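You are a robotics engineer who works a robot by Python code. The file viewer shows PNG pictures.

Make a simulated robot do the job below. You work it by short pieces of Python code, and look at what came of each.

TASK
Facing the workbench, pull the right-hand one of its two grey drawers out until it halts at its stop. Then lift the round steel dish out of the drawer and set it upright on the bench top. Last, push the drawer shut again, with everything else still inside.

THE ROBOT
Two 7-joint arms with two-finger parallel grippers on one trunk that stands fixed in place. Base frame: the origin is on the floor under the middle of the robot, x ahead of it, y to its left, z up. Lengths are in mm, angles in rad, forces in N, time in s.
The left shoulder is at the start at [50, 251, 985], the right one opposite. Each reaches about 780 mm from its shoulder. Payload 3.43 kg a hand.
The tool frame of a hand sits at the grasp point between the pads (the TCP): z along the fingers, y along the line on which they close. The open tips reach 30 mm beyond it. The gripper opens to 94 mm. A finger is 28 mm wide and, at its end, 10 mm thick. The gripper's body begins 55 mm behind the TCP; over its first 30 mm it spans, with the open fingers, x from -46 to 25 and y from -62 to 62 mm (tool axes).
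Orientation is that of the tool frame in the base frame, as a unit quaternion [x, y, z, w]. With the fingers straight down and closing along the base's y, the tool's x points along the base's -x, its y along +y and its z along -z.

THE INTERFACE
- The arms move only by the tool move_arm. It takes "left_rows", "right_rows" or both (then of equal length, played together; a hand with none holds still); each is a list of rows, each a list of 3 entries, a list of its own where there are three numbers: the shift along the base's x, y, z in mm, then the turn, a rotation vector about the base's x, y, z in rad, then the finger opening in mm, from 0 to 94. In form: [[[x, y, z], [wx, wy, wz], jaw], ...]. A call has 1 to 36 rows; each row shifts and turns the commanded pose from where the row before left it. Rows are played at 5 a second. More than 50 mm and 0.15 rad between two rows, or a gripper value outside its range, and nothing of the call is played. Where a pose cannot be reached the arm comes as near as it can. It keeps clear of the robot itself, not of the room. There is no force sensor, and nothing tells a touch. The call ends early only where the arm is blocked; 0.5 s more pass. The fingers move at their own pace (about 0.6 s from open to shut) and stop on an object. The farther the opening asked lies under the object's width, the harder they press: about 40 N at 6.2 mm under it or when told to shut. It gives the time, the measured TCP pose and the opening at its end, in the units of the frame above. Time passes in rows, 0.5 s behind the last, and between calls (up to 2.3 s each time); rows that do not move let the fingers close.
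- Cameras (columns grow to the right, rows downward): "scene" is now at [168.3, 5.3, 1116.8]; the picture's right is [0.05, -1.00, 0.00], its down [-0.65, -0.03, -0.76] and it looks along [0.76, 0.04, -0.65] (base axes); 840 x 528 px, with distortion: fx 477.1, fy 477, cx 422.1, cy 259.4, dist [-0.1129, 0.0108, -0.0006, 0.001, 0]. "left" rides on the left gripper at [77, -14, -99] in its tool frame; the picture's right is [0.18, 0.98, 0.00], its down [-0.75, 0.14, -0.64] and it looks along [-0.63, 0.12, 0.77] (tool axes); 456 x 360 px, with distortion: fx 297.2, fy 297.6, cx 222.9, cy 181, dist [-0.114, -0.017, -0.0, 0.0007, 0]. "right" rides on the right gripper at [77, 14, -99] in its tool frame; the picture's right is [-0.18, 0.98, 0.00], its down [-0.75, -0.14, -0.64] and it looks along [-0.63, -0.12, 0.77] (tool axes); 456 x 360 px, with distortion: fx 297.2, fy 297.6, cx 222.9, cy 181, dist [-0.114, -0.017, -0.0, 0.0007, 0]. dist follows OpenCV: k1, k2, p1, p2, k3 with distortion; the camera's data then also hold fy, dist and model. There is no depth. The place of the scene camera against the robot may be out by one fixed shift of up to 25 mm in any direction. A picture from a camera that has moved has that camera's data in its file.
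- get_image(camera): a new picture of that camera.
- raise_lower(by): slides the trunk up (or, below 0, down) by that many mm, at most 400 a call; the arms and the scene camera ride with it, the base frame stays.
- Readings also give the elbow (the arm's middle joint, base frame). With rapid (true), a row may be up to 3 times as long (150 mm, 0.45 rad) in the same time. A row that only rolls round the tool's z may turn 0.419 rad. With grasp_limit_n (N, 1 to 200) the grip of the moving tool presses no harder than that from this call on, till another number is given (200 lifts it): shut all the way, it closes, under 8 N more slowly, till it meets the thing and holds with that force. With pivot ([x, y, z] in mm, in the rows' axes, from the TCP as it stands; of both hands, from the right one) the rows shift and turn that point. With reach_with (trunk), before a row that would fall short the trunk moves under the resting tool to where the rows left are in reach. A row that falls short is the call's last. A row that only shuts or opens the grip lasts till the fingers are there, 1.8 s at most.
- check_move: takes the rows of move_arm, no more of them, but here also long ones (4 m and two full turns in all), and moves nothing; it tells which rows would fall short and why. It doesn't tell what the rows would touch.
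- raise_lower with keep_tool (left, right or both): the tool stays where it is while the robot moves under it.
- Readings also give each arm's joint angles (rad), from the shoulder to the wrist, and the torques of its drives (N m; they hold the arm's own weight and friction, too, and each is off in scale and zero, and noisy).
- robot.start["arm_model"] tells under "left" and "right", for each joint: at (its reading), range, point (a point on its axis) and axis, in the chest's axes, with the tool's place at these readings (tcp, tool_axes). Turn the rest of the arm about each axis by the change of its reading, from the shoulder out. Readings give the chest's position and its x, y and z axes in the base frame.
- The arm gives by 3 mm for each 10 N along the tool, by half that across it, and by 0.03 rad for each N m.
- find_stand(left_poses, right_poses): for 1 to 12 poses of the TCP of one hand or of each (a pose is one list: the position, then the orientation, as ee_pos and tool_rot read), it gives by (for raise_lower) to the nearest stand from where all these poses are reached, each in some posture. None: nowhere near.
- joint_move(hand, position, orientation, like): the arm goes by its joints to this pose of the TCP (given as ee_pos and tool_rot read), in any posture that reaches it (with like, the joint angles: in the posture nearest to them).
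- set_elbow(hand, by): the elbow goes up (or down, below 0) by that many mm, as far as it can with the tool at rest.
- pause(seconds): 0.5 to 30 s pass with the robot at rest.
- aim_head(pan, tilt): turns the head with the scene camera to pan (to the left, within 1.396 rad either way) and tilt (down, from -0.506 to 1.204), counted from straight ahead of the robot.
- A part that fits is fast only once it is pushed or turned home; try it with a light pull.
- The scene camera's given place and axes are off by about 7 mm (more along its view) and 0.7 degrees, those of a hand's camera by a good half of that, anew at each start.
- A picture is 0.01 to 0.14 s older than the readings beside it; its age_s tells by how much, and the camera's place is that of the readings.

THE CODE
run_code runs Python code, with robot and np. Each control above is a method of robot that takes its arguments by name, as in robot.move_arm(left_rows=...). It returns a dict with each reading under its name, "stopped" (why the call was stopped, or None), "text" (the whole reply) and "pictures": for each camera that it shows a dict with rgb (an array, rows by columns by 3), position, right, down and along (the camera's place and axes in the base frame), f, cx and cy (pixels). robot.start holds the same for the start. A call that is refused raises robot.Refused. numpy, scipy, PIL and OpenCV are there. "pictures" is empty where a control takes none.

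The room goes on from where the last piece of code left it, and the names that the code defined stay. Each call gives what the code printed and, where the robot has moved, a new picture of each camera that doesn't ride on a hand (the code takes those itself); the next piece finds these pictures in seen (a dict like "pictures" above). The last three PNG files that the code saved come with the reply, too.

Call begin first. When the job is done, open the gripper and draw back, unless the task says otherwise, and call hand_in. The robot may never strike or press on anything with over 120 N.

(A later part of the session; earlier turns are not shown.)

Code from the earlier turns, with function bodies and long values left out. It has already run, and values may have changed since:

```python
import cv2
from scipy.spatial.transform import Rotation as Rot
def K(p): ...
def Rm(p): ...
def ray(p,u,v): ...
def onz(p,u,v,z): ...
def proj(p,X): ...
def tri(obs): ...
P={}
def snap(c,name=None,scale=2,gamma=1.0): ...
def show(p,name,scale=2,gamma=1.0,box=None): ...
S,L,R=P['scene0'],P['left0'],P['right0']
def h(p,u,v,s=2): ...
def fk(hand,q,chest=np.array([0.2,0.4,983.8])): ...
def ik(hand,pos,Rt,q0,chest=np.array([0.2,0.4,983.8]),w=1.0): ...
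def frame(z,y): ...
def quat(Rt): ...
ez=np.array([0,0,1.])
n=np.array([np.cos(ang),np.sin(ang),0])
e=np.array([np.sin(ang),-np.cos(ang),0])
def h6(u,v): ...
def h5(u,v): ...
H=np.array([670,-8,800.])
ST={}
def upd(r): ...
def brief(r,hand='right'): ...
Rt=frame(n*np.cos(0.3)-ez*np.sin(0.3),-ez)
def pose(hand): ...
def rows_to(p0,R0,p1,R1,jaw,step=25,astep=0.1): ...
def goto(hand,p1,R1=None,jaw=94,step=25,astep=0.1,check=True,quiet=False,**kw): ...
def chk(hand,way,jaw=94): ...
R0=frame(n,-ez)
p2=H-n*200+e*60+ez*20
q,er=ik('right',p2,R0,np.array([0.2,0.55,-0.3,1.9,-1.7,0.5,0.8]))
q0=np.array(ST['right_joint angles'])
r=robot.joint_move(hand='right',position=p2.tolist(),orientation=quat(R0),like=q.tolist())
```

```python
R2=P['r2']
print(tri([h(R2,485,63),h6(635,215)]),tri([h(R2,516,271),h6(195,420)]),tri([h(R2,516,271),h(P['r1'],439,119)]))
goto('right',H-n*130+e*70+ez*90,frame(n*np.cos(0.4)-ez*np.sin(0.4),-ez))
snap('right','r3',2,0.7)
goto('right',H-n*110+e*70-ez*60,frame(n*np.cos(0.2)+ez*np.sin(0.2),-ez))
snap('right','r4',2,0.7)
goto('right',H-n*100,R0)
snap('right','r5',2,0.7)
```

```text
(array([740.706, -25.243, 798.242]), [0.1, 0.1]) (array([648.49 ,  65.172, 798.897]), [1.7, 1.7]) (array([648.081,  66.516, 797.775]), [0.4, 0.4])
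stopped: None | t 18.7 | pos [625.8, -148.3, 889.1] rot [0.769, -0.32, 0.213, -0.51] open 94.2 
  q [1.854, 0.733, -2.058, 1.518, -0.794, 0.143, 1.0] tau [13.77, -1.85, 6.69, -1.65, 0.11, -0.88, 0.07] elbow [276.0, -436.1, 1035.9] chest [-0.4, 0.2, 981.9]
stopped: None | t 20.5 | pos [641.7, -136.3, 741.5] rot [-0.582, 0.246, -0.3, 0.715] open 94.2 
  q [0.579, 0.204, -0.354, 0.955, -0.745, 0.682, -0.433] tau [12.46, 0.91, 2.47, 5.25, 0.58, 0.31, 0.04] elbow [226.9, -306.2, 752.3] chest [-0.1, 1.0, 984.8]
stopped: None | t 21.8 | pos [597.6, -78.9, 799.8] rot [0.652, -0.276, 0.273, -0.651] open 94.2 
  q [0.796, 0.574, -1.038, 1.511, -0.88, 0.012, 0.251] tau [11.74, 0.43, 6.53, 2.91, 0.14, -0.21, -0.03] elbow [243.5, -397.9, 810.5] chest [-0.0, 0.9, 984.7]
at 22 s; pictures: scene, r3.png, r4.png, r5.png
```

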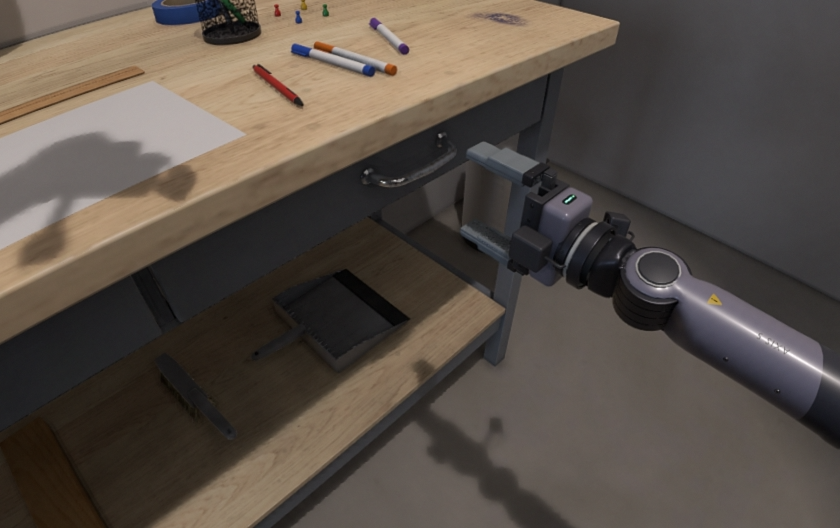

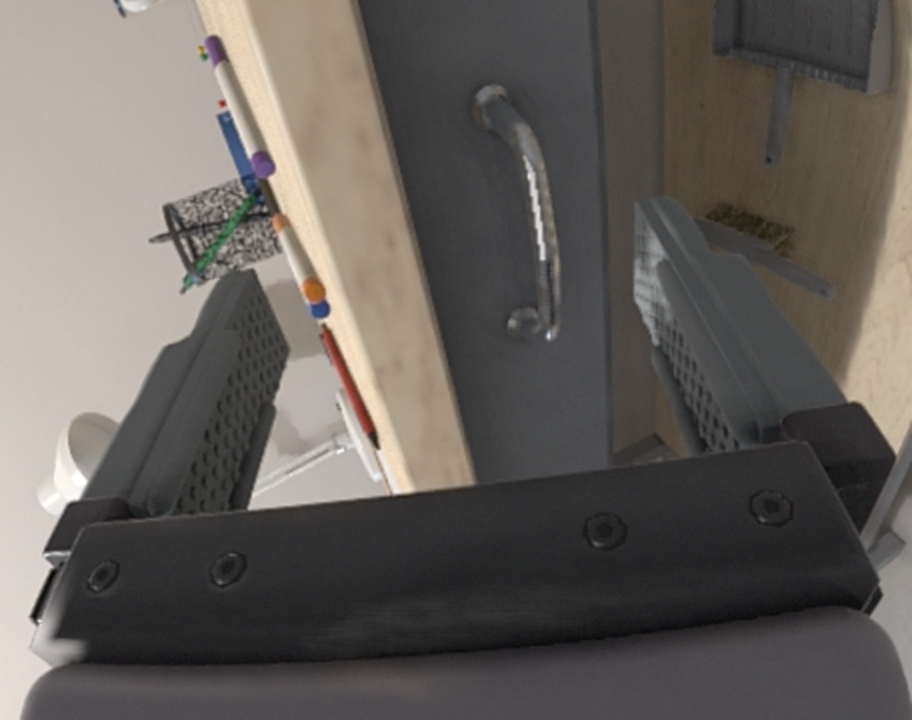

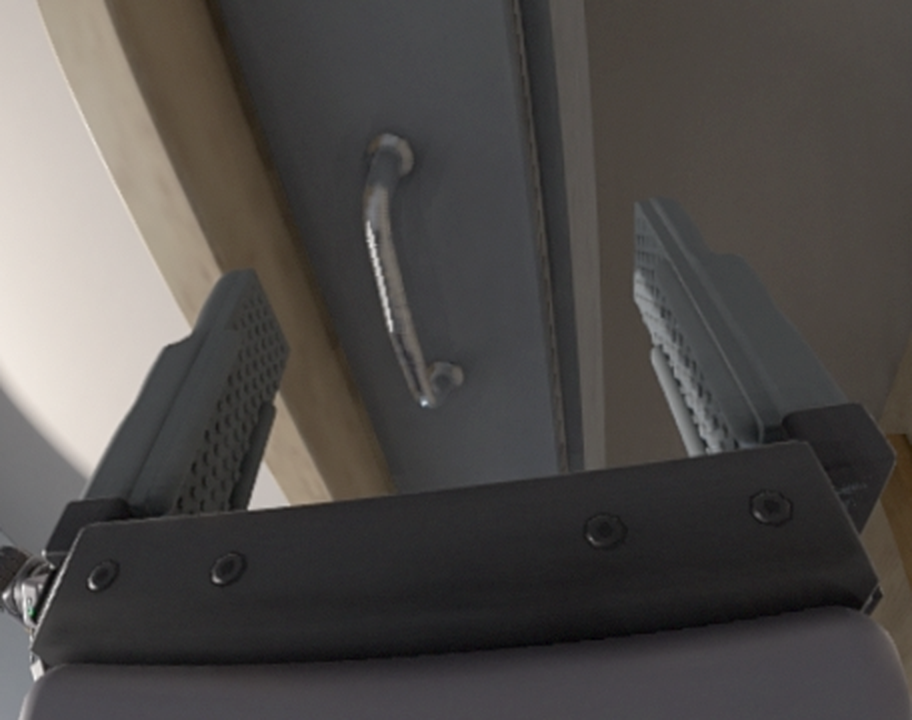

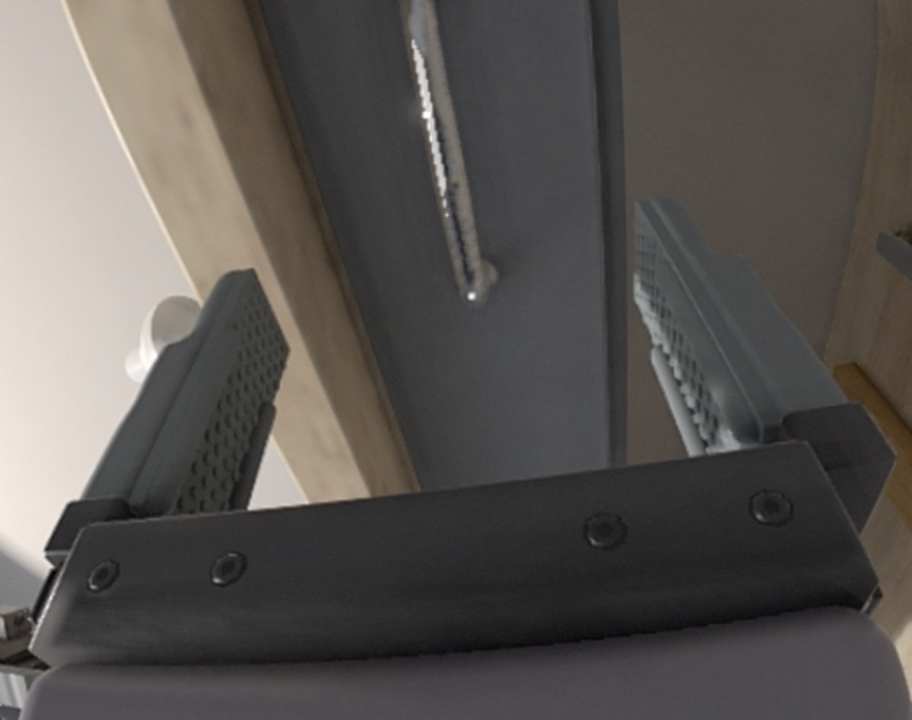

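```python
R1,R3,R4,R5=[P['r%d'%i] for i in (1,3,4,5)]
A,ra=tri([h(R2,485,63),h(R3,492,105),h(R4,390,155)]);B,rb=tri([h(R2,516,271),h(R3,523,322),h(R4,445,377),h(R1,439,119),h(R5,479,274)])
print(A,ra,B,rb,np.linalg.norm(A-B),np.degrees(np.arctan2(*(A-B)[[1,0]])))
print('in bench frame',[(X@n,X@e,X[2]) for X in (A,B)])
def line_fit(obs,dirn):
    # line along dirn: each pixel gives a plane; solve (a,z) with a along the normal
    nn=np.array([-dirn[1],dirn[0],0]);M=[];b=[]
    for p,u,v in obs:
        o,d=ray(p,u,v);m=np.cross(d,dirn);m/=np.linalg.norm(m);M.append([m@nn,m[2]]);b.append(m@o)
    M=np.array(M);b=np.array(b);x=np.linalg.lstsq(M,b,rcond=None)[0];return x,M@x-b
print('bar',line_fit([h(R3,545,235),h(R4,391,290),h(R2,504,180),h(R5,444,140)],e))
print('top lower edge',line_fit([h(R3,412,250),h(R4,166,150),h(R2,377,200),h(R5,240,150)],e))
print('drawer bottom edge',line_fit([h(R3,603,250),h(R4,539,250),h(R2,607,250),h(R5,605,250)],e))
# edge direction from the scene views, at z=900
for p,pts in [(P['s1'],[(0,453),(630,428),(1259,391)])]:
    X=np.array([onz(*h(p,u,v,1.5),900) for u,v in pts]);print(X,np.degrees(np.arctan2(*(X[-1]-X[0])[[1,0]])))
for p,pts in [(L,[(262,232),(400,127),(585,0)]),(R,[(470,482),(640,345),(905,118)])]:
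    X=np.array([onz(*h(p,u,v,2),900) for u,v in pts]);print(X,X@n,np.degrees(np.arctan2(*(X[-1]-X[0])[[1,0]])))
```

```text
[737.381 -29.098 798.025] [0.7, 0.2, 0.5] [646.901  62.352 797.78 ] [0.2, 0.8, 0.7, 1.4, 1.5] 128.64594410580142 -45.305439811689446
in bench frame [(np.float64(506.4794048926013), np.float64(536.7081028023141), np.float64(798.0254813703524)), (np.float64(505.81803440434754), np.float64(408.0640927614287), np.float64(797.7801152136798))]
bar (array([467.313, 798.063]), array([-0.473, -0.666,  0.11 ,  0.916]))
top lower edge (array([455.092, 863.487]), array([ 0.924,  1.455, -0.492, -1.649]))
drawer bottom edge (array([507.498, 738.874]), array([-0.17 , -0.206, -0.556,  0.908]))
[[130.469 514.826 900.   ]
 [373.328 266.639 900.   ]
 [648.986  -9.625 900.   ]] -45.32598146186493
[[554.255  89.056 900.   ]
 [470.265 169.037 900.   ]
 [382.741 254.51  900.   ]] [458.31  454.26  451.529] 136.03037241986596
[[ 740.329 -131.204  900.   ]
 [ 588.485   39.147  900.   ]
 [ 416.119  233.849  900.   ]] [437.146 447.846 460.921] 131.60880363726528
at 22 s; pictures: none, as the robot has not moved
```

```python
ang=np.radians(44.7);n=np.array([np.cos(ang),np.sin(ang),0]);e=np.array([np.sin(ang),-np.cos(ang),0])
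def W(a,b,z): return n*a+e*b+ez*z
def Bf(X): X=np.array(X);return np.array([X@n,X@e,X[2]])
print(Bf(A),Bf(B),line_fit([h(R3,545,235),h(R4,391,290),h(R2,504,180),h(R5,444,140)],e))
eh=(A+B)@e/2;R0=frame(n,-ez)
goto('right',W(410,eh,798),R0,jaw=46,step=15)
goto('right',W(464,eh,798),R0,jaw=46,step=10)
print(Bf(ST['right_ee_pos']))
snap('right','r6',2,0.7);p=snap('scene','s4');show(p,'s4',4,0.7,(320,80,560,260))
```

```text
[503.662 539.353 798.025] [503.674 410.707 797.78 ] (array([464.754, 798.068]), array([-0.467, -0.66 ,  0.106,  0.911]))
stopped: None | t 22.9 | pos [626.2, -47.7, 798.2] rot [-0.652, 0.272, -0.271, 0.654] open 45.4 
  q [0.833, 0.422, -1.007, 1.335, -0.897, 0.073, 0.211] tau [13.64, 0.41, 5.58, 3.57, 0.15, -0.34, 0.07] elbow [264.1, -359.4, 805.4] chest [-0.1, 1.0, 984.8]
stopped: None | t 24.5 | pos [664.1, -10.5, 799.3] rot [0.655, -0.272, 0.275, -0.65] open 45.4 
  q [0.888, 0.216, -0.925, 1.065, -0.918, 0.162, 0.12] tau [13.81, -0.79, 4.62, 4.04, 0.21, -0.27, 0.07] elbow [290.3, -298.7, 808.5] chest [-0.1, 1.0, 984.8]
[464.656 474.588 799.3  ]
at 25 s; pictures: scene, r6.png, s4.png
```

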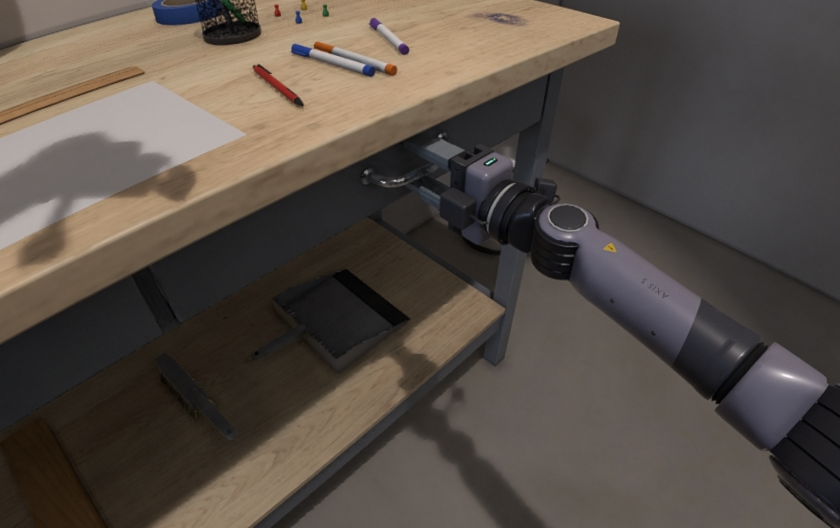

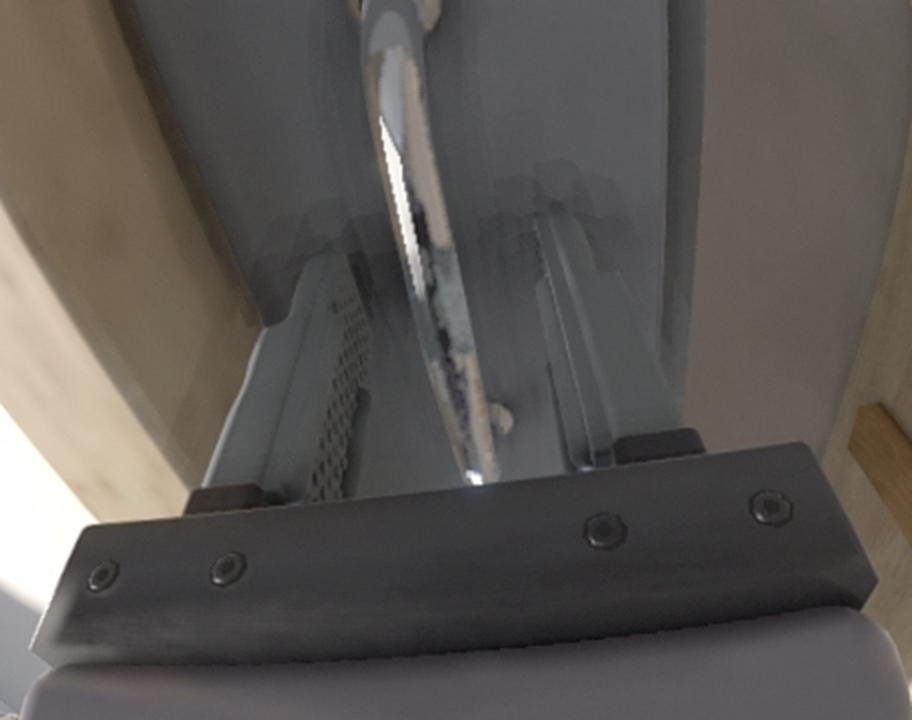

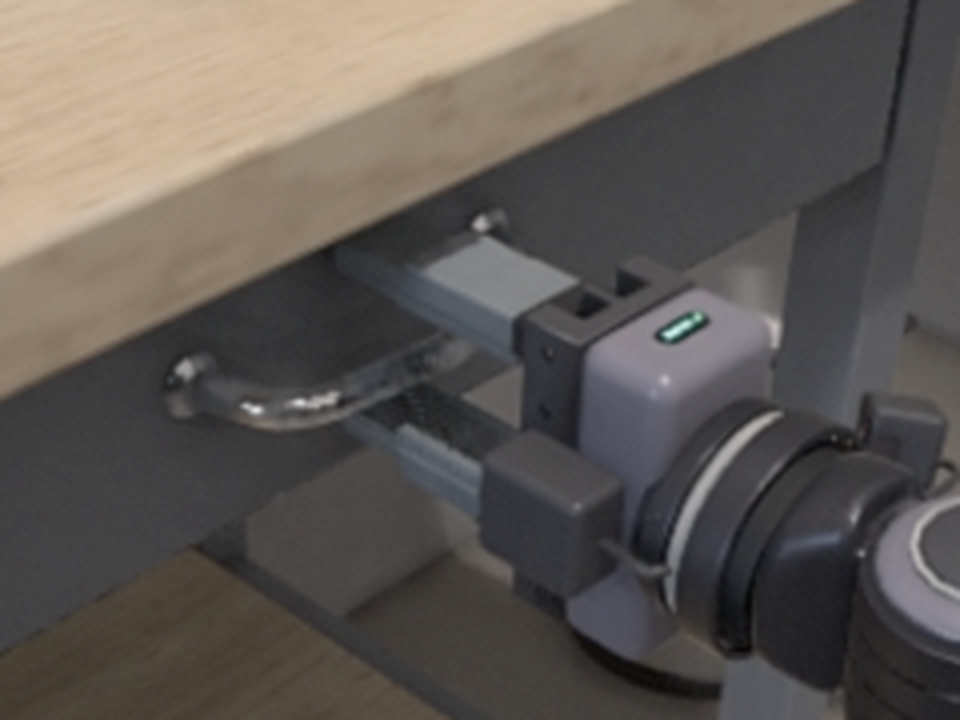

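```python
Z=[0,0,0]
r=robot.move_arm(right_rows=[[[0,0,-1],Z,46],[Z,Z,0],[Z,Z,0],[Z,Z,0]]);brief(r);print(Bf(ST['right_ee_pos']))
snap('right','r7',2,0.7)
def pull(d,step=6):
    a=Bf(ST['right_ee_pos']);N=int(np.ceil(abs(d)/step))
    r=robot.move_arm(right_rows=[[(-n*d/N).tolist(),Z,0]]*N);brief(r);b=Bf(ST['right_ee_pos']);print('  bench',b,'moved',b-a);return r
pull(20,4);pull(40,6)
snap('right','r8',2,0.7)
```

```text
stopped: None | t 25.8 | pos [664.0, -10.8, 799.0] rot [0.653, -0.273, 0.274, -0.651] open 15.4 
  q [0.883, 0.213, -0.916, 1.061, -0.918, 0.166, 0.113] tau [12.73, -1.05, 3.73, 3.22, 0.1, 0.0, -0.02] elbow [284.2, -299.9, 810.5] chest [-0.3, 1.0, 984.8]
[464.374 474.731 799.   ]
stopped: None | t 27.2 | pos [653.0, -22.6, 799.2] rot [0.652, -0.275, 0.275, -0.65] open 15.4 
  q [0.873, 0.288, -0.969, 1.162, -0.909, 0.112, 0.162] tau [9.77, 1.0, 3.49, 3.08, 0.03, 0.51, -0.09] elbow [279.2, -321.2, 810.3] chest [-0.0, 1.2, 984.8]
  bench [448.255 475.381 799.2  ] moved [-16.119   0.65    0.2  ]
stopped: None | t 28.9 | pos [623.8, -51.5, 797.2] rot [0.651, -0.276, 0.276, -0.651] open 15.4 
  q [0.84, 0.447, -1.03, 1.361, -0.881, 0.042, 0.215] tau [9.34, 0.35, 3.73, 2.81, -0.08, 0.62, -0.13] elbow [260.7, -365.4, 810.4] chest [-0.2, 1.0, 984.8]
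  bench [407.172 475.384 797.2  ] moved [-41.083   0.003  -2.   ]
at 29 s; pictures: scene, r7.png, r8.png
```

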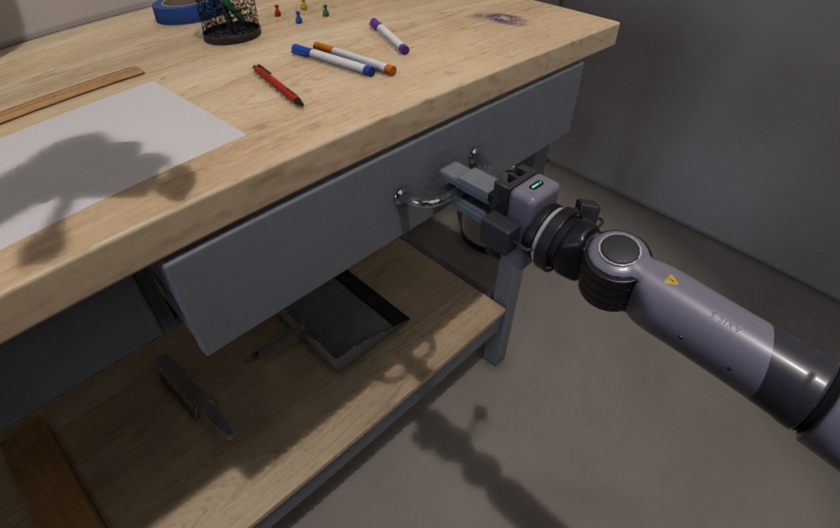

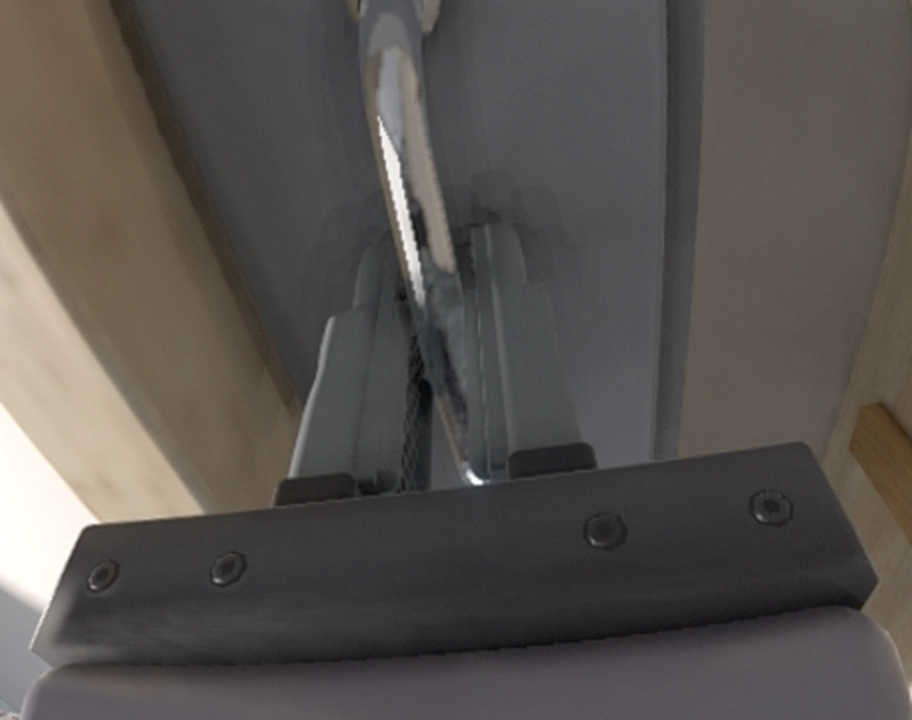

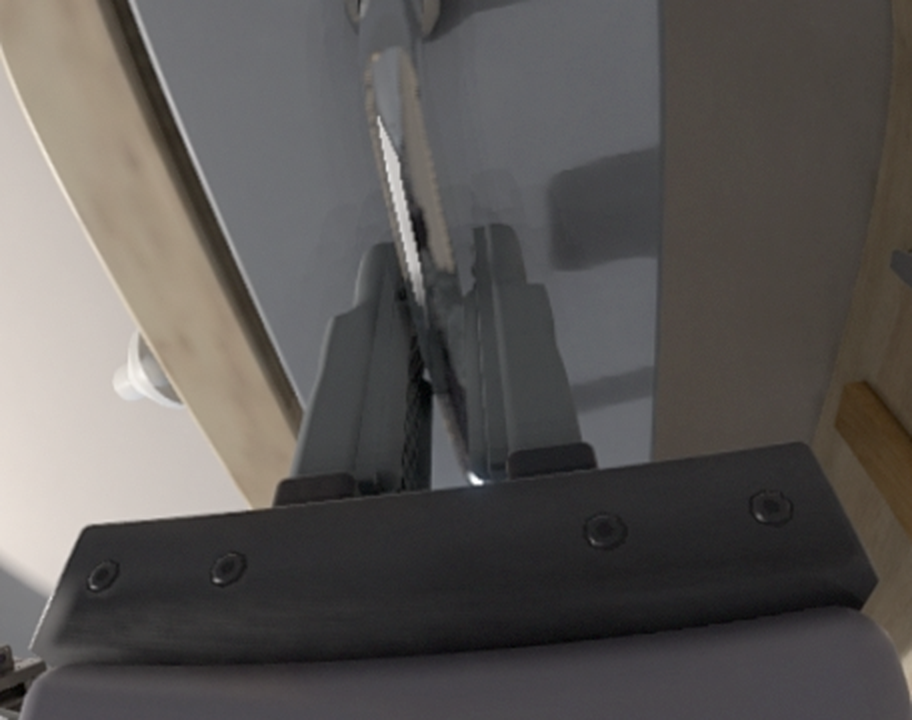

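```python
cmd=464.4-60
def pull_until(nmax,d=20):
    global cmd
    for i in range(nmax):
        a=Bf(ST['right_ee_pos'])
        r=upd(robot.move_arm(right_rows=[[(-n*d/4).tolist(),Z,0]]*4));cmd-=d
        b=Bf(ST['right_ee_pos']);print(b,'moved %.1f lag %.1f'%(a[0]-b[0],b[0]-cmd),r['right_opening'],r['right_joint torques'],r['right_joint angles'],r['stopped'])
        if r['stopped'] or b[0]-cmd>7 or abs(r['right_opening']-15.4)>2: break
pull_until(7)
snap('right','r9',2,0.7)
```

```text
[386.385 475.917 798.8  ] moved 20.8 lag 2.0 15.4 [8.41, 1.78, 2.7, 3.04, -0.05, 0.49, -0.07] [0.815, 0.517, -1.038, 1.447, -0.871, 0.019, 0.223] None
[365.239 475.25  799.2  ] moved 21.1 lag 0.8 15.4 [8.69, 0.57, 3.72, 3.66, -0.09, 0.96, -0.1] [0.785, 0.586, -1.035, 1.529, -0.862, 0.002, 0.229] None
[345.728 476.2   798.7  ] moved 19.5 lag 1.3 15.4 [7.75, 0.97, 3.73, 3.35, -0.1, 0.91, -0.11] [0.749, 0.646, -1.019, 1.6, -0.857, -0.005, 0.229] None
[326.279 475.666 798.2  ] moved 19.4 lag 1.9 15.4 [7.74, 2.52, 3.71, 3.0, -0.06, 0.74, -0.1] [0.702, 0.7, -0.988, 1.665, -0.855, -0.002, 0.225] None
[304.993 475.282 797.6  ] moved 21.3 lag 0.6 15.4 [6.77, 3.11, 3.73, 3.14, -0.09, 0.6, -0.12] [0.644, 0.752, -0.944, 1.726, -0.855, 0.009, 0.22] None
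[285.416 477.153 798.9  ] moved 19.6 lag 1.0 15.4 [6.95, 3.92, 2.86, 3.75, 0.0, 0.73, -0.06] [0.576, 0.803, -0.887, 1.787, -0.853, 0.021, 0.213] None
[265.121 477.047 798.4  ] moved 20.3 lag 0.7 15.4 [5.98, 4.5, 2.7, 3.64, -0.04, 0.88, -0.09] [0.494, 0.843, -0.815, 1.84, -0.852, 0.042, 0.201] None
at 37 s; pictures: scene, r9.png
```

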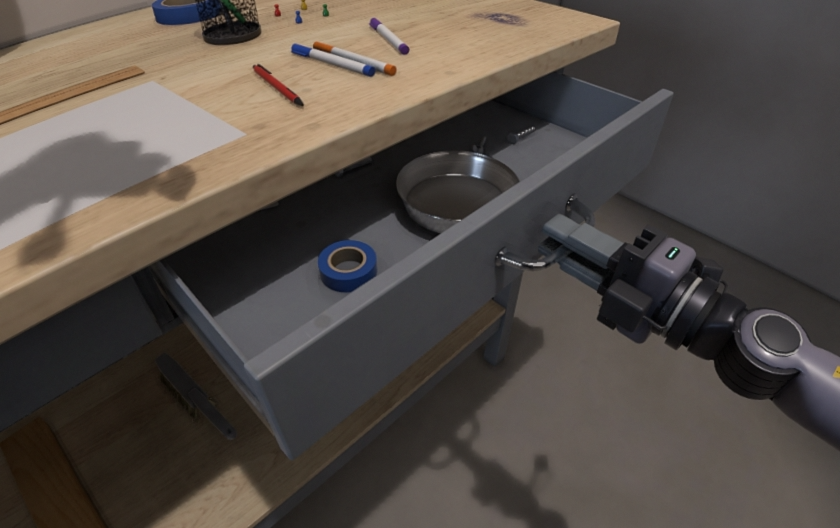

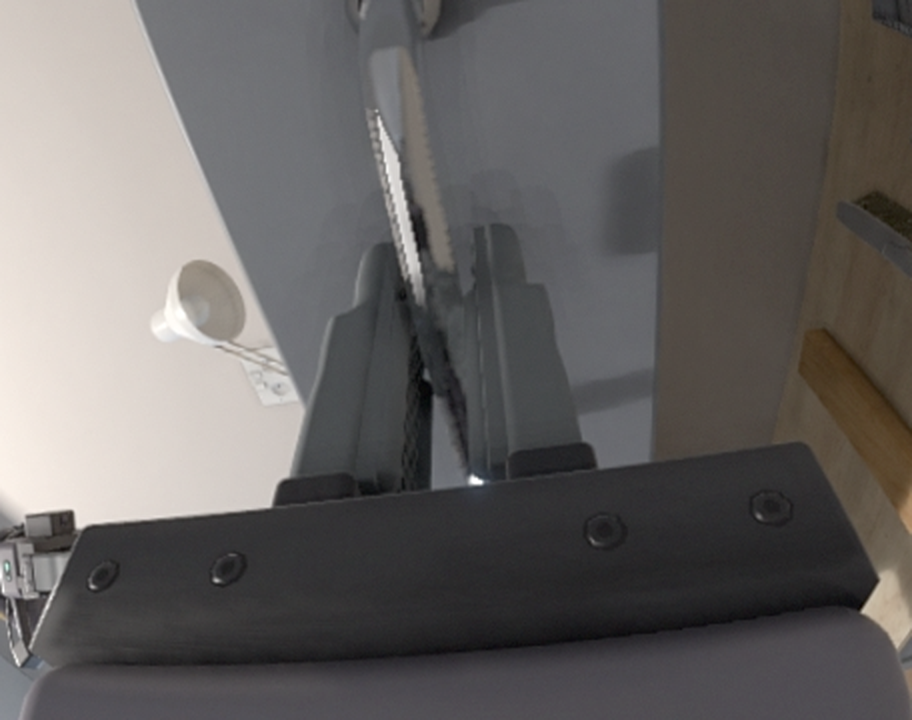

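```python
pull_until(8,12)
snap('right','r10',2,0.7)
```

```text
[253.031 477.322 797.8  ] moved 12.1 lag 0.6 15.4 [5.78, 5.05, 2.65, 3.82, 0.01, 0.73, -0.04] [0.443, 0.866, -0.768, 1.868, -0.848, 0.058, 0.19] None
[242.066 476.46  798.4  ] moved 11.0 lag 1.7 15.4 [3.98, 5.18, 2.21, 2.98, -0.09, 0.9, -0.15] [0.384, 0.883, -0.71, 1.895, -0.843, 0.077, 0.178] None
[227.857 477.313 798.6  ] moved 14.2 lag -0.5 15.4 [4.06, 5.45, 2.91, 3.41, 0.01, 0.97, -0.09] [0.323, 0.902, -0.653, 1.922, -0.836, 0.098, 0.164] None
[217.317 476.449 798.8  ] moved 10.5 lag 0.9 15.4 [2.84, 6.25, 2.17, 3.05, -0.02, 0.95, -0.13] [0.26, 0.916, -0.59, 1.946, -0.826, 0.119, 0.147] None
[205.65 476.58 798.6 ] moved 11.7 lag 1.2 15.4 [3.15, 6.36, 2.84, 3.85, 0.08, 1.14, -0.12] [0.194, 0.929, -0.525, 1.97, -0.813, 0.141, 0.129] None
[193.207 476.928 798.5  ] moved 12.4 lag 0.8 15.4 [2.99, 6.69, 2.28, 3.7, 0.0, 0.89, -0.06] [0.126, 0.937, -0.461, 1.991, -0.798, 0.166, 0.11] None
[182.532 477.479 798.9  ] moved 10.7 lag 2.1 15.4 [3.01, 7.09, 2.07, 3.27, -0.03, 0.9, -0.04] [0.056, 0.946, -0.393, 2.012, -0.784, 0.188, 0.091] None
[169.164 476.913 798.2  ] moved 13.4 lag 0.8 15.4 [1.82, 6.85, 2.47, 3.86, 0.0, 1.02, -0.09] [-0.014, 0.953, -0.323, 2.03, -0.766, 0.215, 0.07] None
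at 46 s; pictures: scene, r10.png
```

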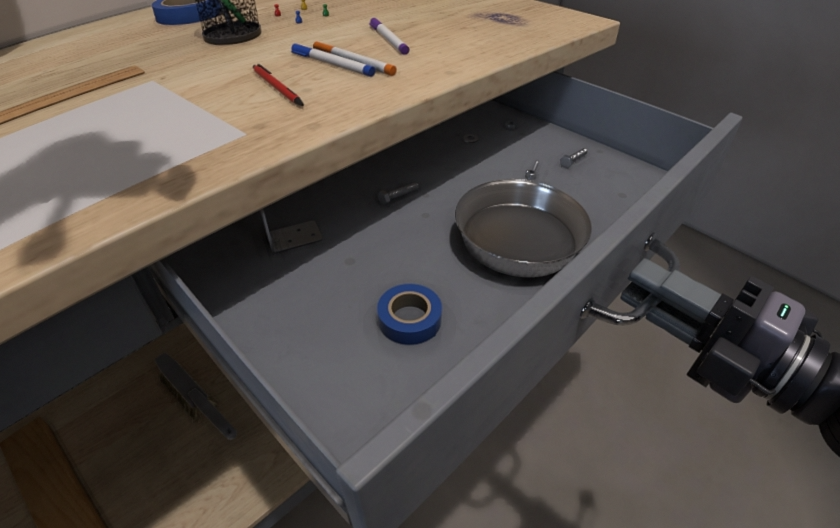

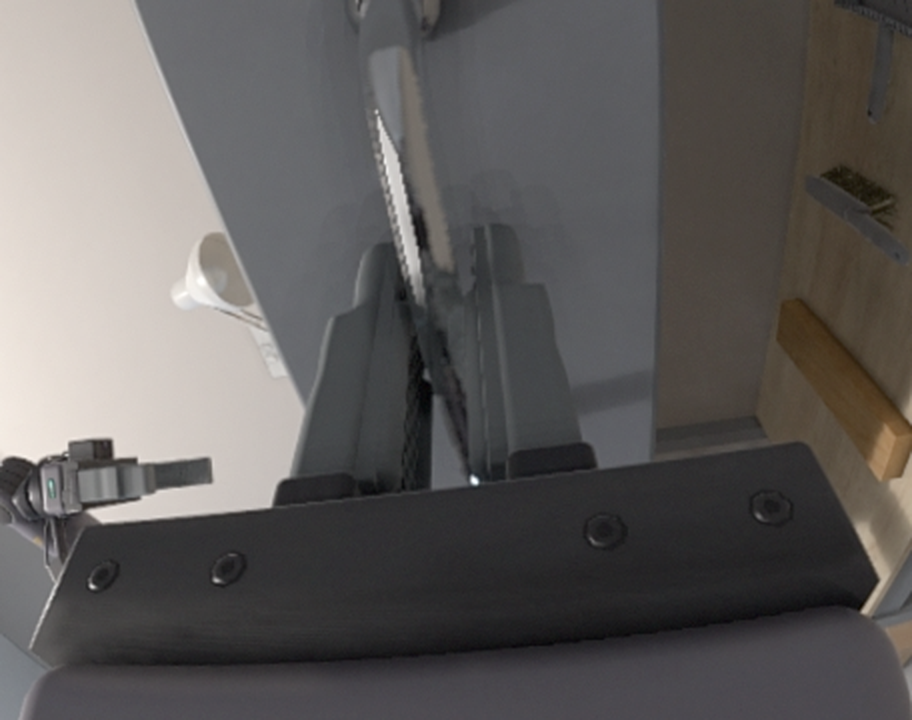

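```python
robot.aim_head(pan=0.0,tilt=1.2);snap('scene','s5',1.5,0.7)
robot.aim_head(pan=-0.1,tilt=0.85)
pull_until(4,10)
snap('right','r11',2,0.7)
```

```text
[160.61  477.311 798.4  ] moved 8.6 lag 2.2 15.4 [1.31, 6.12, 2.56, 3.28, 0.0, 1.26, -0.18] [-0.072, 0.955, -0.265, 2.044, -0.75, 0.237, 0.052] None
[150.286 477.224 798.5  ] moved 10.3 lag 1.9 15.4 [2.03, 7.22, 2.02, 3.27, -0.04, 1.0, -0.04] [-0.136, 0.955, -0.201, 2.058, -0.735, 0.264, 0.035] None
[141.024 477.343 799.2  ] moved 9.3 lag 2.6 15.4 [1.86, 6.76, 2.58, 4.3, 0.03, 1.17, -0.1] [-0.192, 0.955, -0.145, 2.07, -0.721, 0.288, 0.019] None
[129.141 476.698 798.6  ] moved 11.9 lag 0.7 15.4 [0.95, 6.54, 2.82, 4.04, 0.11, 1.14, -0.09] [-0.26, 0.937, -0.065, 2.084, -0.754, 0.326, 0.047] None
at 53 s; pictures: scene, s5.png, r11.png
```

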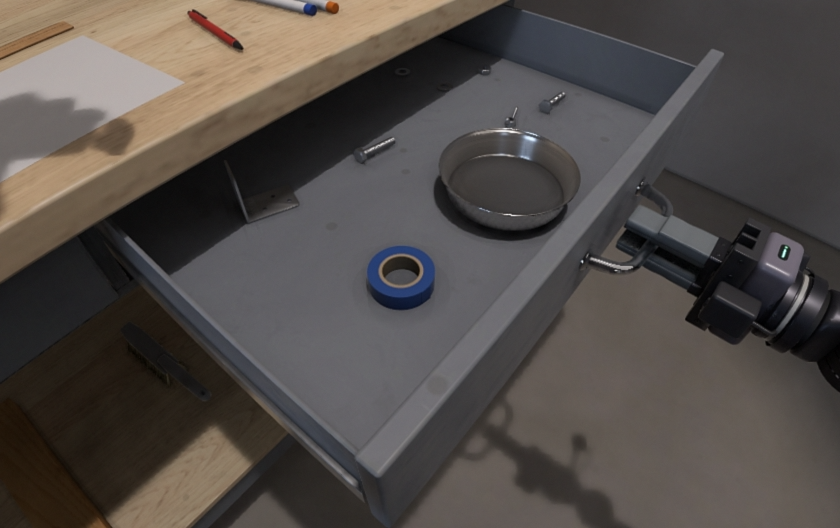

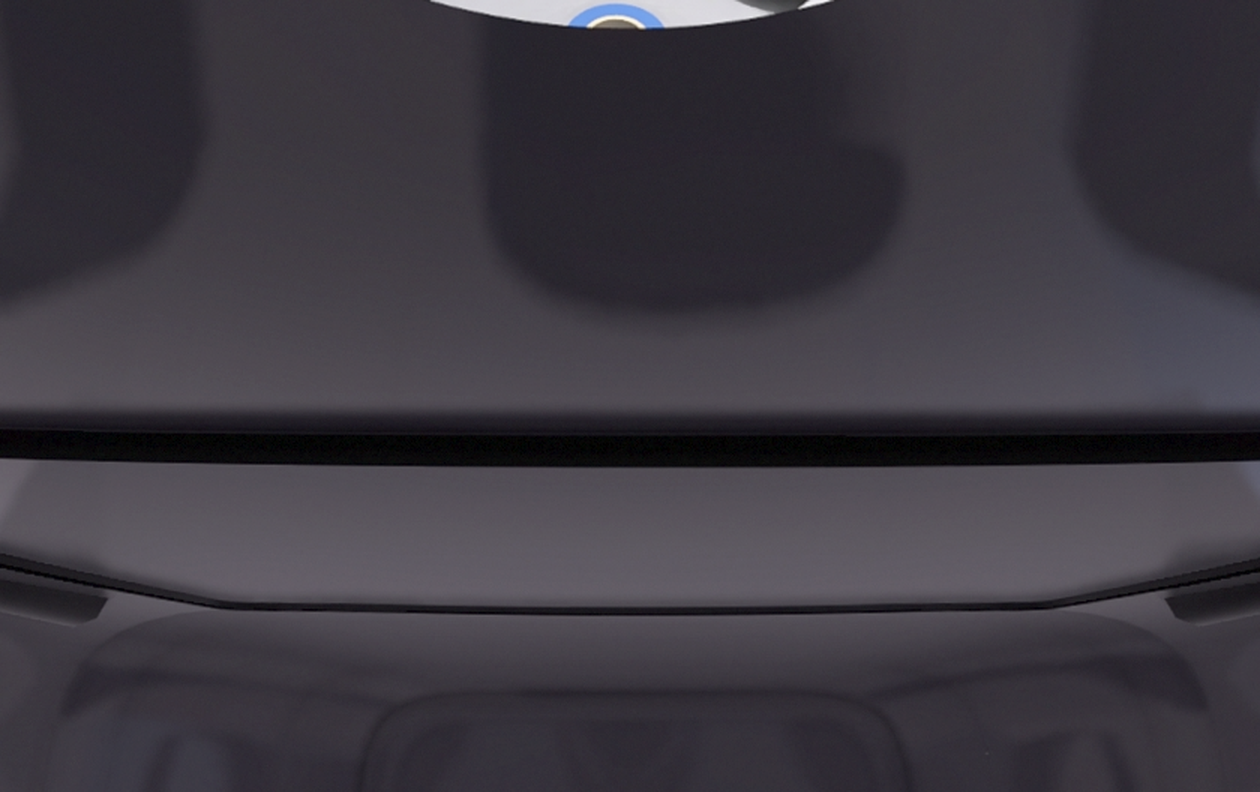

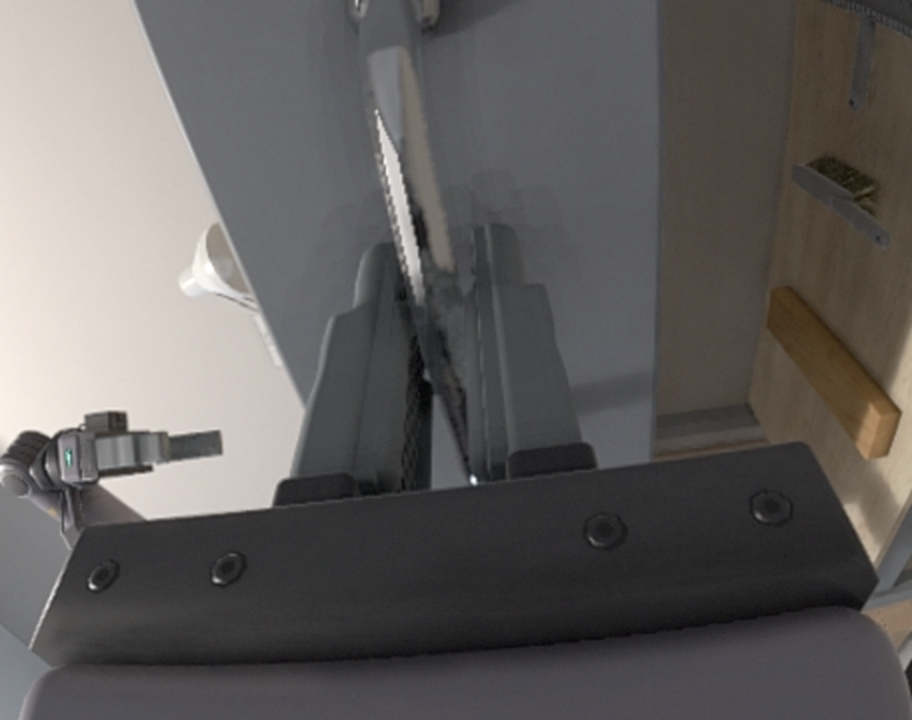

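```python
print(Bf(onz(*h(seen['scene'],376,476,1),857)),onz(*h(seen['scene'],376,476,1),857))
pull_until(6,8)
snap('right','r12',2,0.7)
```

```text
[169.241 159.156 857.   ] [232.246   5.915 857.   ]
[122.923 477.579 799.1  ] moved 6.2 lag 2.5 15.4 [0.87, 5.97, 2.96, 3.94, 0.19, 1.33, -0.12] [-0.302, 0.932, -0.023, 2.091, -0.744, 0.346, 0.035] None
[113.584 476.78  797.6  ] moved 9.3 lag 1.2 15.4 [0.03, 6.31, 2.51, 3.5, 0.02, 1.22, -0.12] [-0.342, 0.927, 0.021, 2.096, -0.733, 0.368, 0.024] None
[105.244 477.389 798.4  ] moved 8.3 lag 0.8 15.4 [-0.12, 7.02, 2.1, 3.08, -0.12, 1.06, -0.06] [-0.389, 0.918, 0.072, 2.103, -0.723, 0.394, 0.012] None
[ 97.465 477.288 798.6  ] moved 7.8 lag 1.1 15.4 [-0.54, 6.92, 2.0, 3.42, -0.1, 1.21, -0.04] [-0.429, 0.909, 0.113, 2.108, -0.712, 0.417, 0.002] None
[ 90.321 476.972 799.2  ] moved 7.1 lag 1.9 15.4 [-0.34, 6.48, 2.76, 2.89, -0.07, 0.96, -0.08] [-0.466, 0.901, 0.154, 2.112, -0.703, 0.44, -0.007] None
[ 82.827 477.153 799.6  ] moved 7.5 lag 2.4 15.4 [-0.97, 5.8, 2.68, 2.77, -0.09, 1.08, -0.11] [-0.504, 0.892, 0.195, 2.115, -0.695, 0.466, -0.016] None
at 60 s; pictures: scene, r12.png
```

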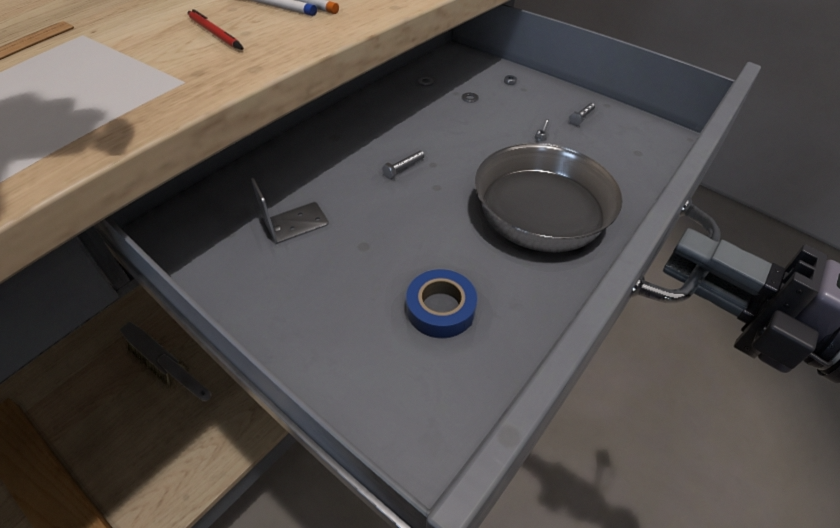

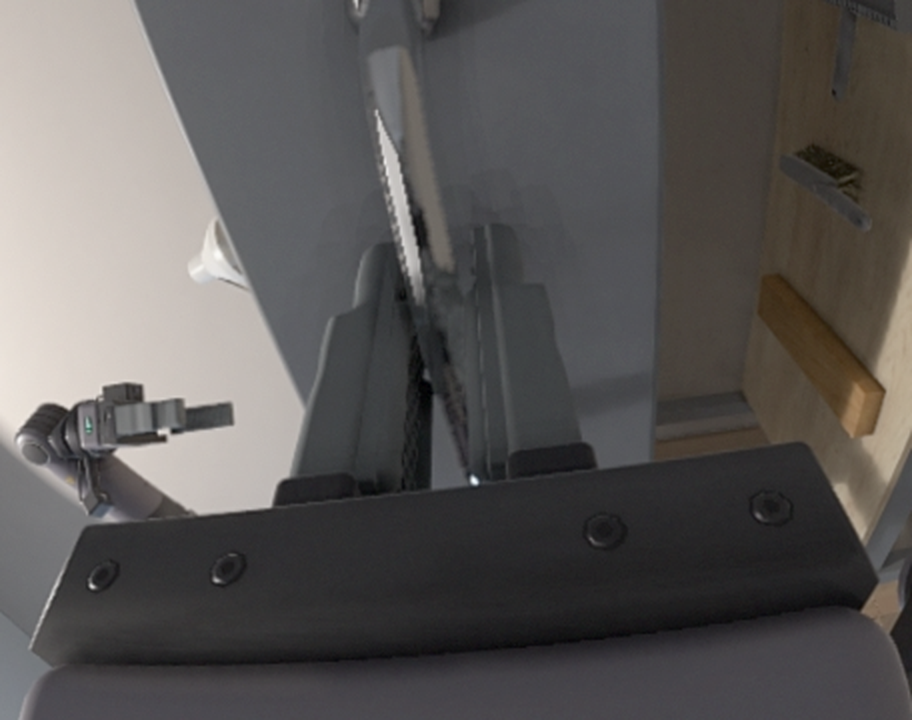

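```python
pull_until(7,6)
snap('right','r13',2,0.7)
```

```text
[ 77.028 477.042 797.8  ] moved 5.8 lag 2.6 15.4 [-0.78, 6.48, 1.76, 3.34, -0.12, 1.4, -0.09] [-0.532, 0.883, 0.225, 2.117, -0.689, 0.485, -0.021] None
[ 70.382 477.218 798.6  ] moved 6.6 lag 2.0 15.4 [-1.41, 6.26, 2.15, 3.34, -0.11, 1.38, -0.06] [-0.56, 0.874, 0.257, 2.121, -0.682, 0.504, -0.026] None
[ 64.159 477.109 797.2  ] moved 6.2 lag 1.8 15.4 [-2.28, 5.69, 1.49, 2.76, -0.31, 1.37, -0.12] [-0.585, 0.866, 0.284, 2.121, -0.675, 0.524, -0.033] None
[ 57.871 478.203 798.2  ] moved 6.3 lag 1.5 15.4 [-1.83, 5.52, 2.06, 3.33, -0.13, 1.45, -0.09] [-0.613, 0.853, 0.318, 2.122, -0.67, 0.546, -0.038] None
[ 52.141 477.738 798.5  ] moved 5.7 lag 1.7 15.4 [-1.87, 5.17, 2.98, 2.54, -0.05, 1.25, -0.12] [-0.635, 0.845, 0.342, 2.122, -0.665, 0.565, -0.044] None
[ 48.391 477.262 797.3  ] moved 3.8 lag 4.0 15.4 [-3.58, 4.52, 3.37, 2.25, -0.07, 1.65, -0.13] [-0.648, 0.838, 0.356, 2.122, -0.661, 0.576, -0.045] None
[ 42.726 475.736 799.2  ] moved 5.7 lag 4.3 11.4 [-2.41, 4.25, 3.7, 0.97, 0.01, 1.24, -0.14] [-0.674, 0.831, 0.384, 2.126, -0.658, 0.593, -0.047] None
at 67 s; pictures: scene, r13.png
```

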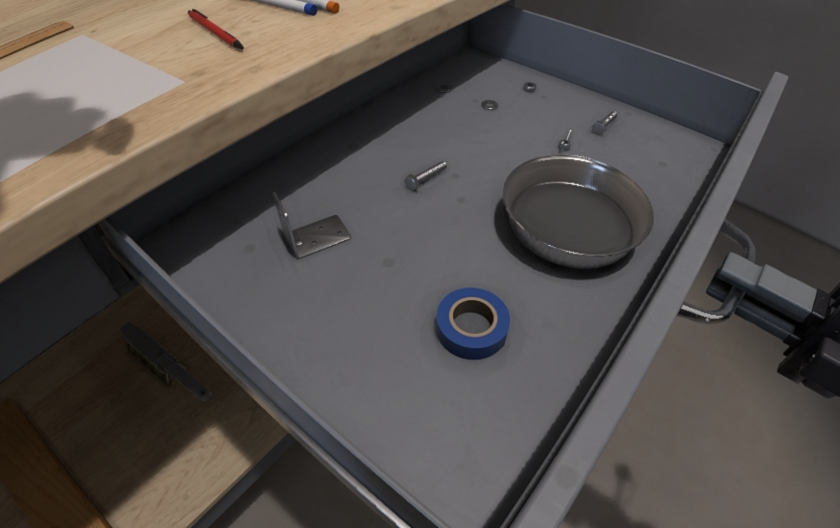

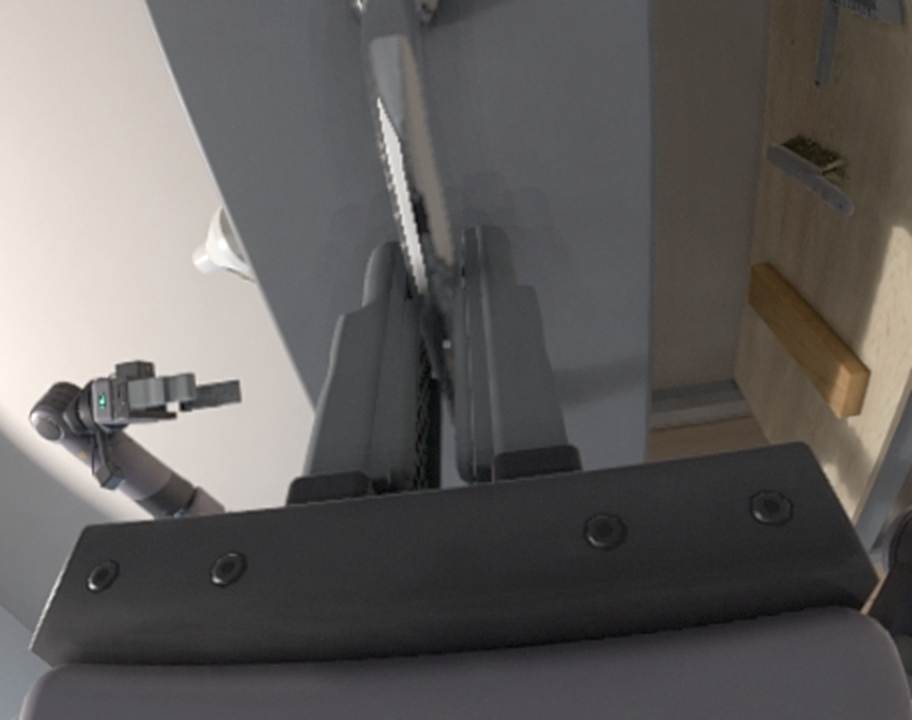

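```python
a=snap('scene','s6')
pull_until(1,6)
b=snap('scene','s7')
def shift(a,b,box):
    ga,gb=[cv2.cvtColor(x['rgb'],cv2.COLOR_RGB2GRAY).astype(np.float32)[box[1]:box[3],box[0]:box[2]] for x in (a,b)]
    return np.round(cv2.phaseCorrelate(ga,gb,cv2.createHanningWindow(ga.shape[::-1],cv2.CV_32F))[0],2)
print('tape',shift(a,b,(420,270,530,375)),'corner',shift(a,b,(730,50,810,130)),'pen',shift(a,b,(170,0,270,70)))
snap('right','r14',2,0.7)
import os
for f in ('s6.png','s7.png'): os.remove(f)
```

```text
[ 42.655 475.666 799.1  ] moved 0.1 lag 10.3 11.3 [-5.31, 3.4, 5.4, 0.31, 0.12, 1.84, -0.14] [-0.675, 0.826, 0.387, 2.126, -0.656, 0.599, -0.051] None
tape [0.76 0.09] corner [ 0.6  -0.06] pen [ 0.25 -0.67]
at 68 s; pictures: scene, r14.png
```

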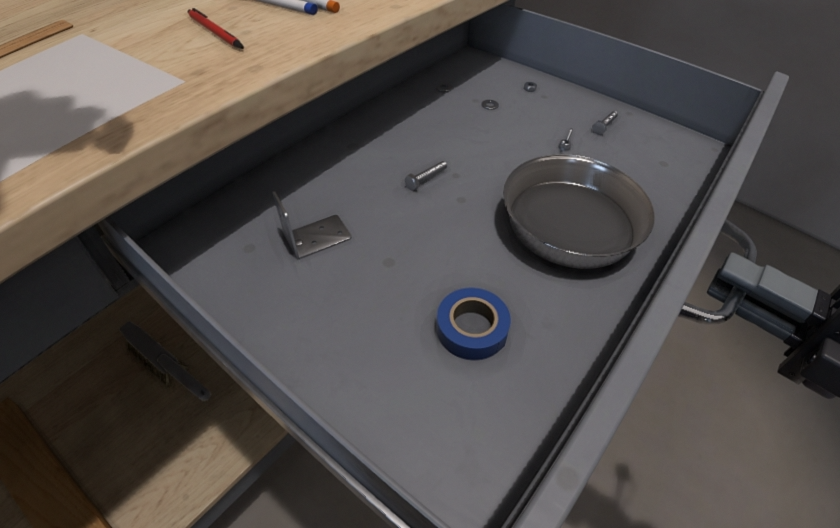

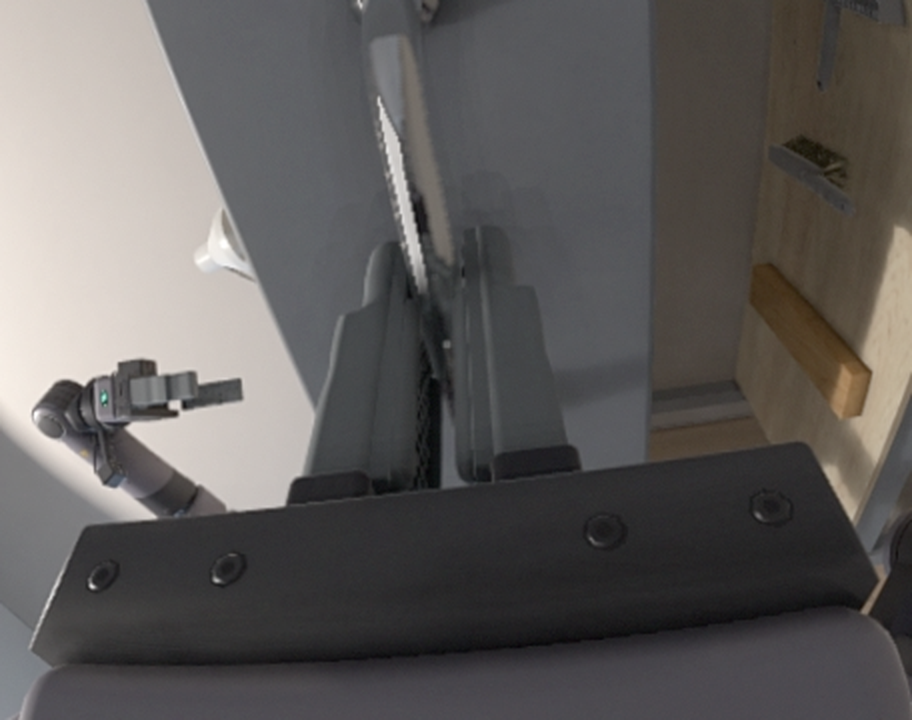

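```python
r=robot.move_arm(right_rows=[[(n*4).tolist(),Z,0]]*2+[[Z,Z,50]]*3);brief(r);print(Bf(ST['right_ee_pos']))
chk('right',[(W(-20,490,800),R0),(W(-20,490,960),R0)],50)
goto('right',W(-20,490,800),R0,jaw=50,step=12)
snap('right','r15',2,0.7)
```

```text
stopped: None | t 69.6 | pos [361.8, -310.3, 796.8] rot [0.654, -0.273, 0.274, -0.651] open 49.9 
  q [-0.682, 0.82, 0.393, 2.121, -0.654, 0.618, -0.058] tau [2.04, 6.32, 4.85, 3.24, 0.61, 0.03, 0.03] elbow [-61.1, -474.1, 821.9] chest [-0.4, -1.0, 984.0]
[ 38.904 475.049 796.8  ]
6 every row is in reach
stopped: None | t 71.2 | pos [330.1, -363.4, 800.1] rot [0.654, -0.273, 0.274, -0.651] open 49.9 
  q [-0.817, 0.752, 0.614, 2.047, -0.588, 0.84, -0.079] tau [0.86, 6.22, 5.55, 2.93, 0.85, -0.04, 0.07] elbow [-91.6, -463.1, 828.7] chest [-0.4, -1.0, 984.0]
at 71 s; pictures: scene, r15.png
```

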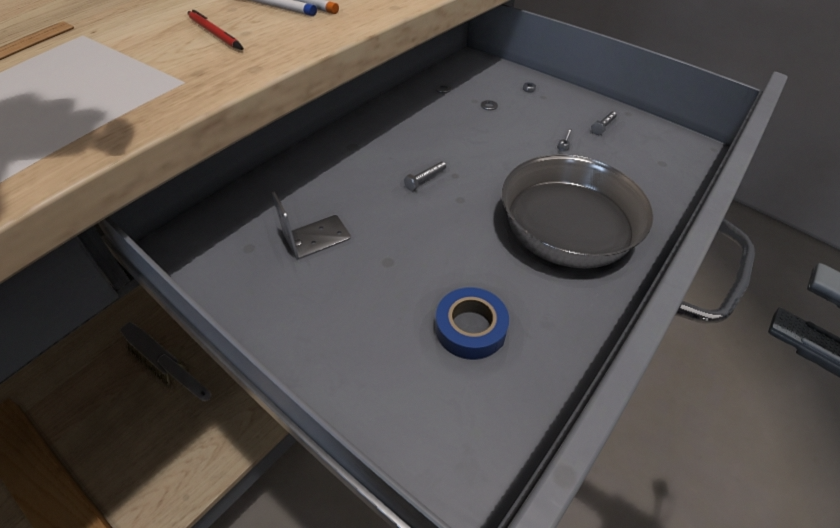

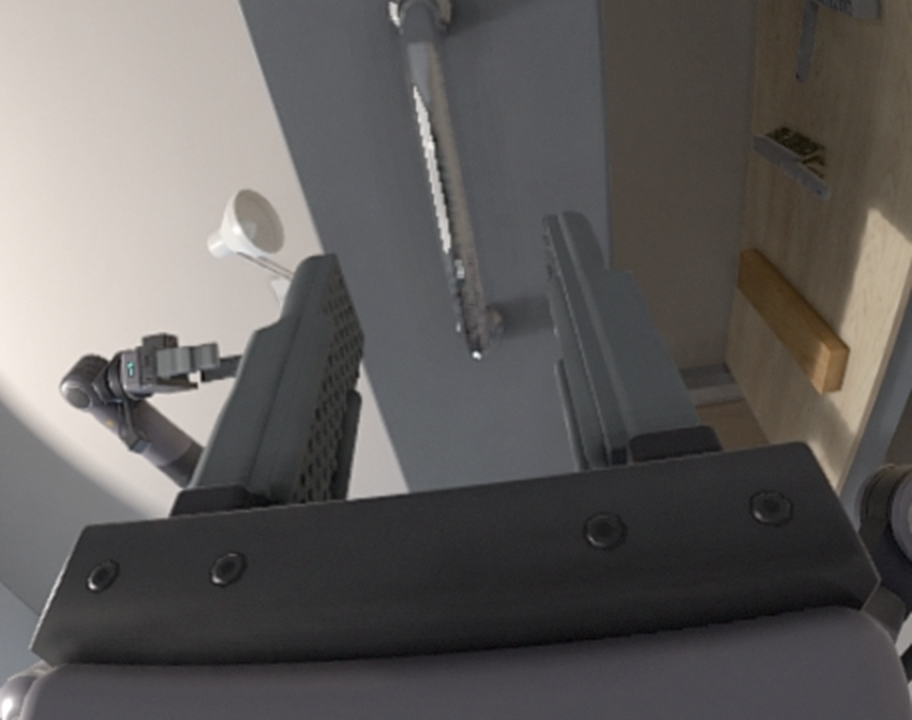

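```python
print(Bf(onz(*h(seen['scene'],577,207,1),780)),onz(*h(seen['scene'],577,207,1),780))
def Rz(a): return Rot.from_rotvec(ez*a).as_matrix()
Rv=Rz(0.6)@frame(n*np.cos(0.3)-ez*np.sin(0.3),-ez)
chk('right',[(W(-20,490,930),R0),(W(20,470,950),Rv)],94)
```

```text
[210.683 490.83  780.   ] [ 495.    -200.689  780.   ]
6 every row is in reach
at 71 s; pictures: scene
```

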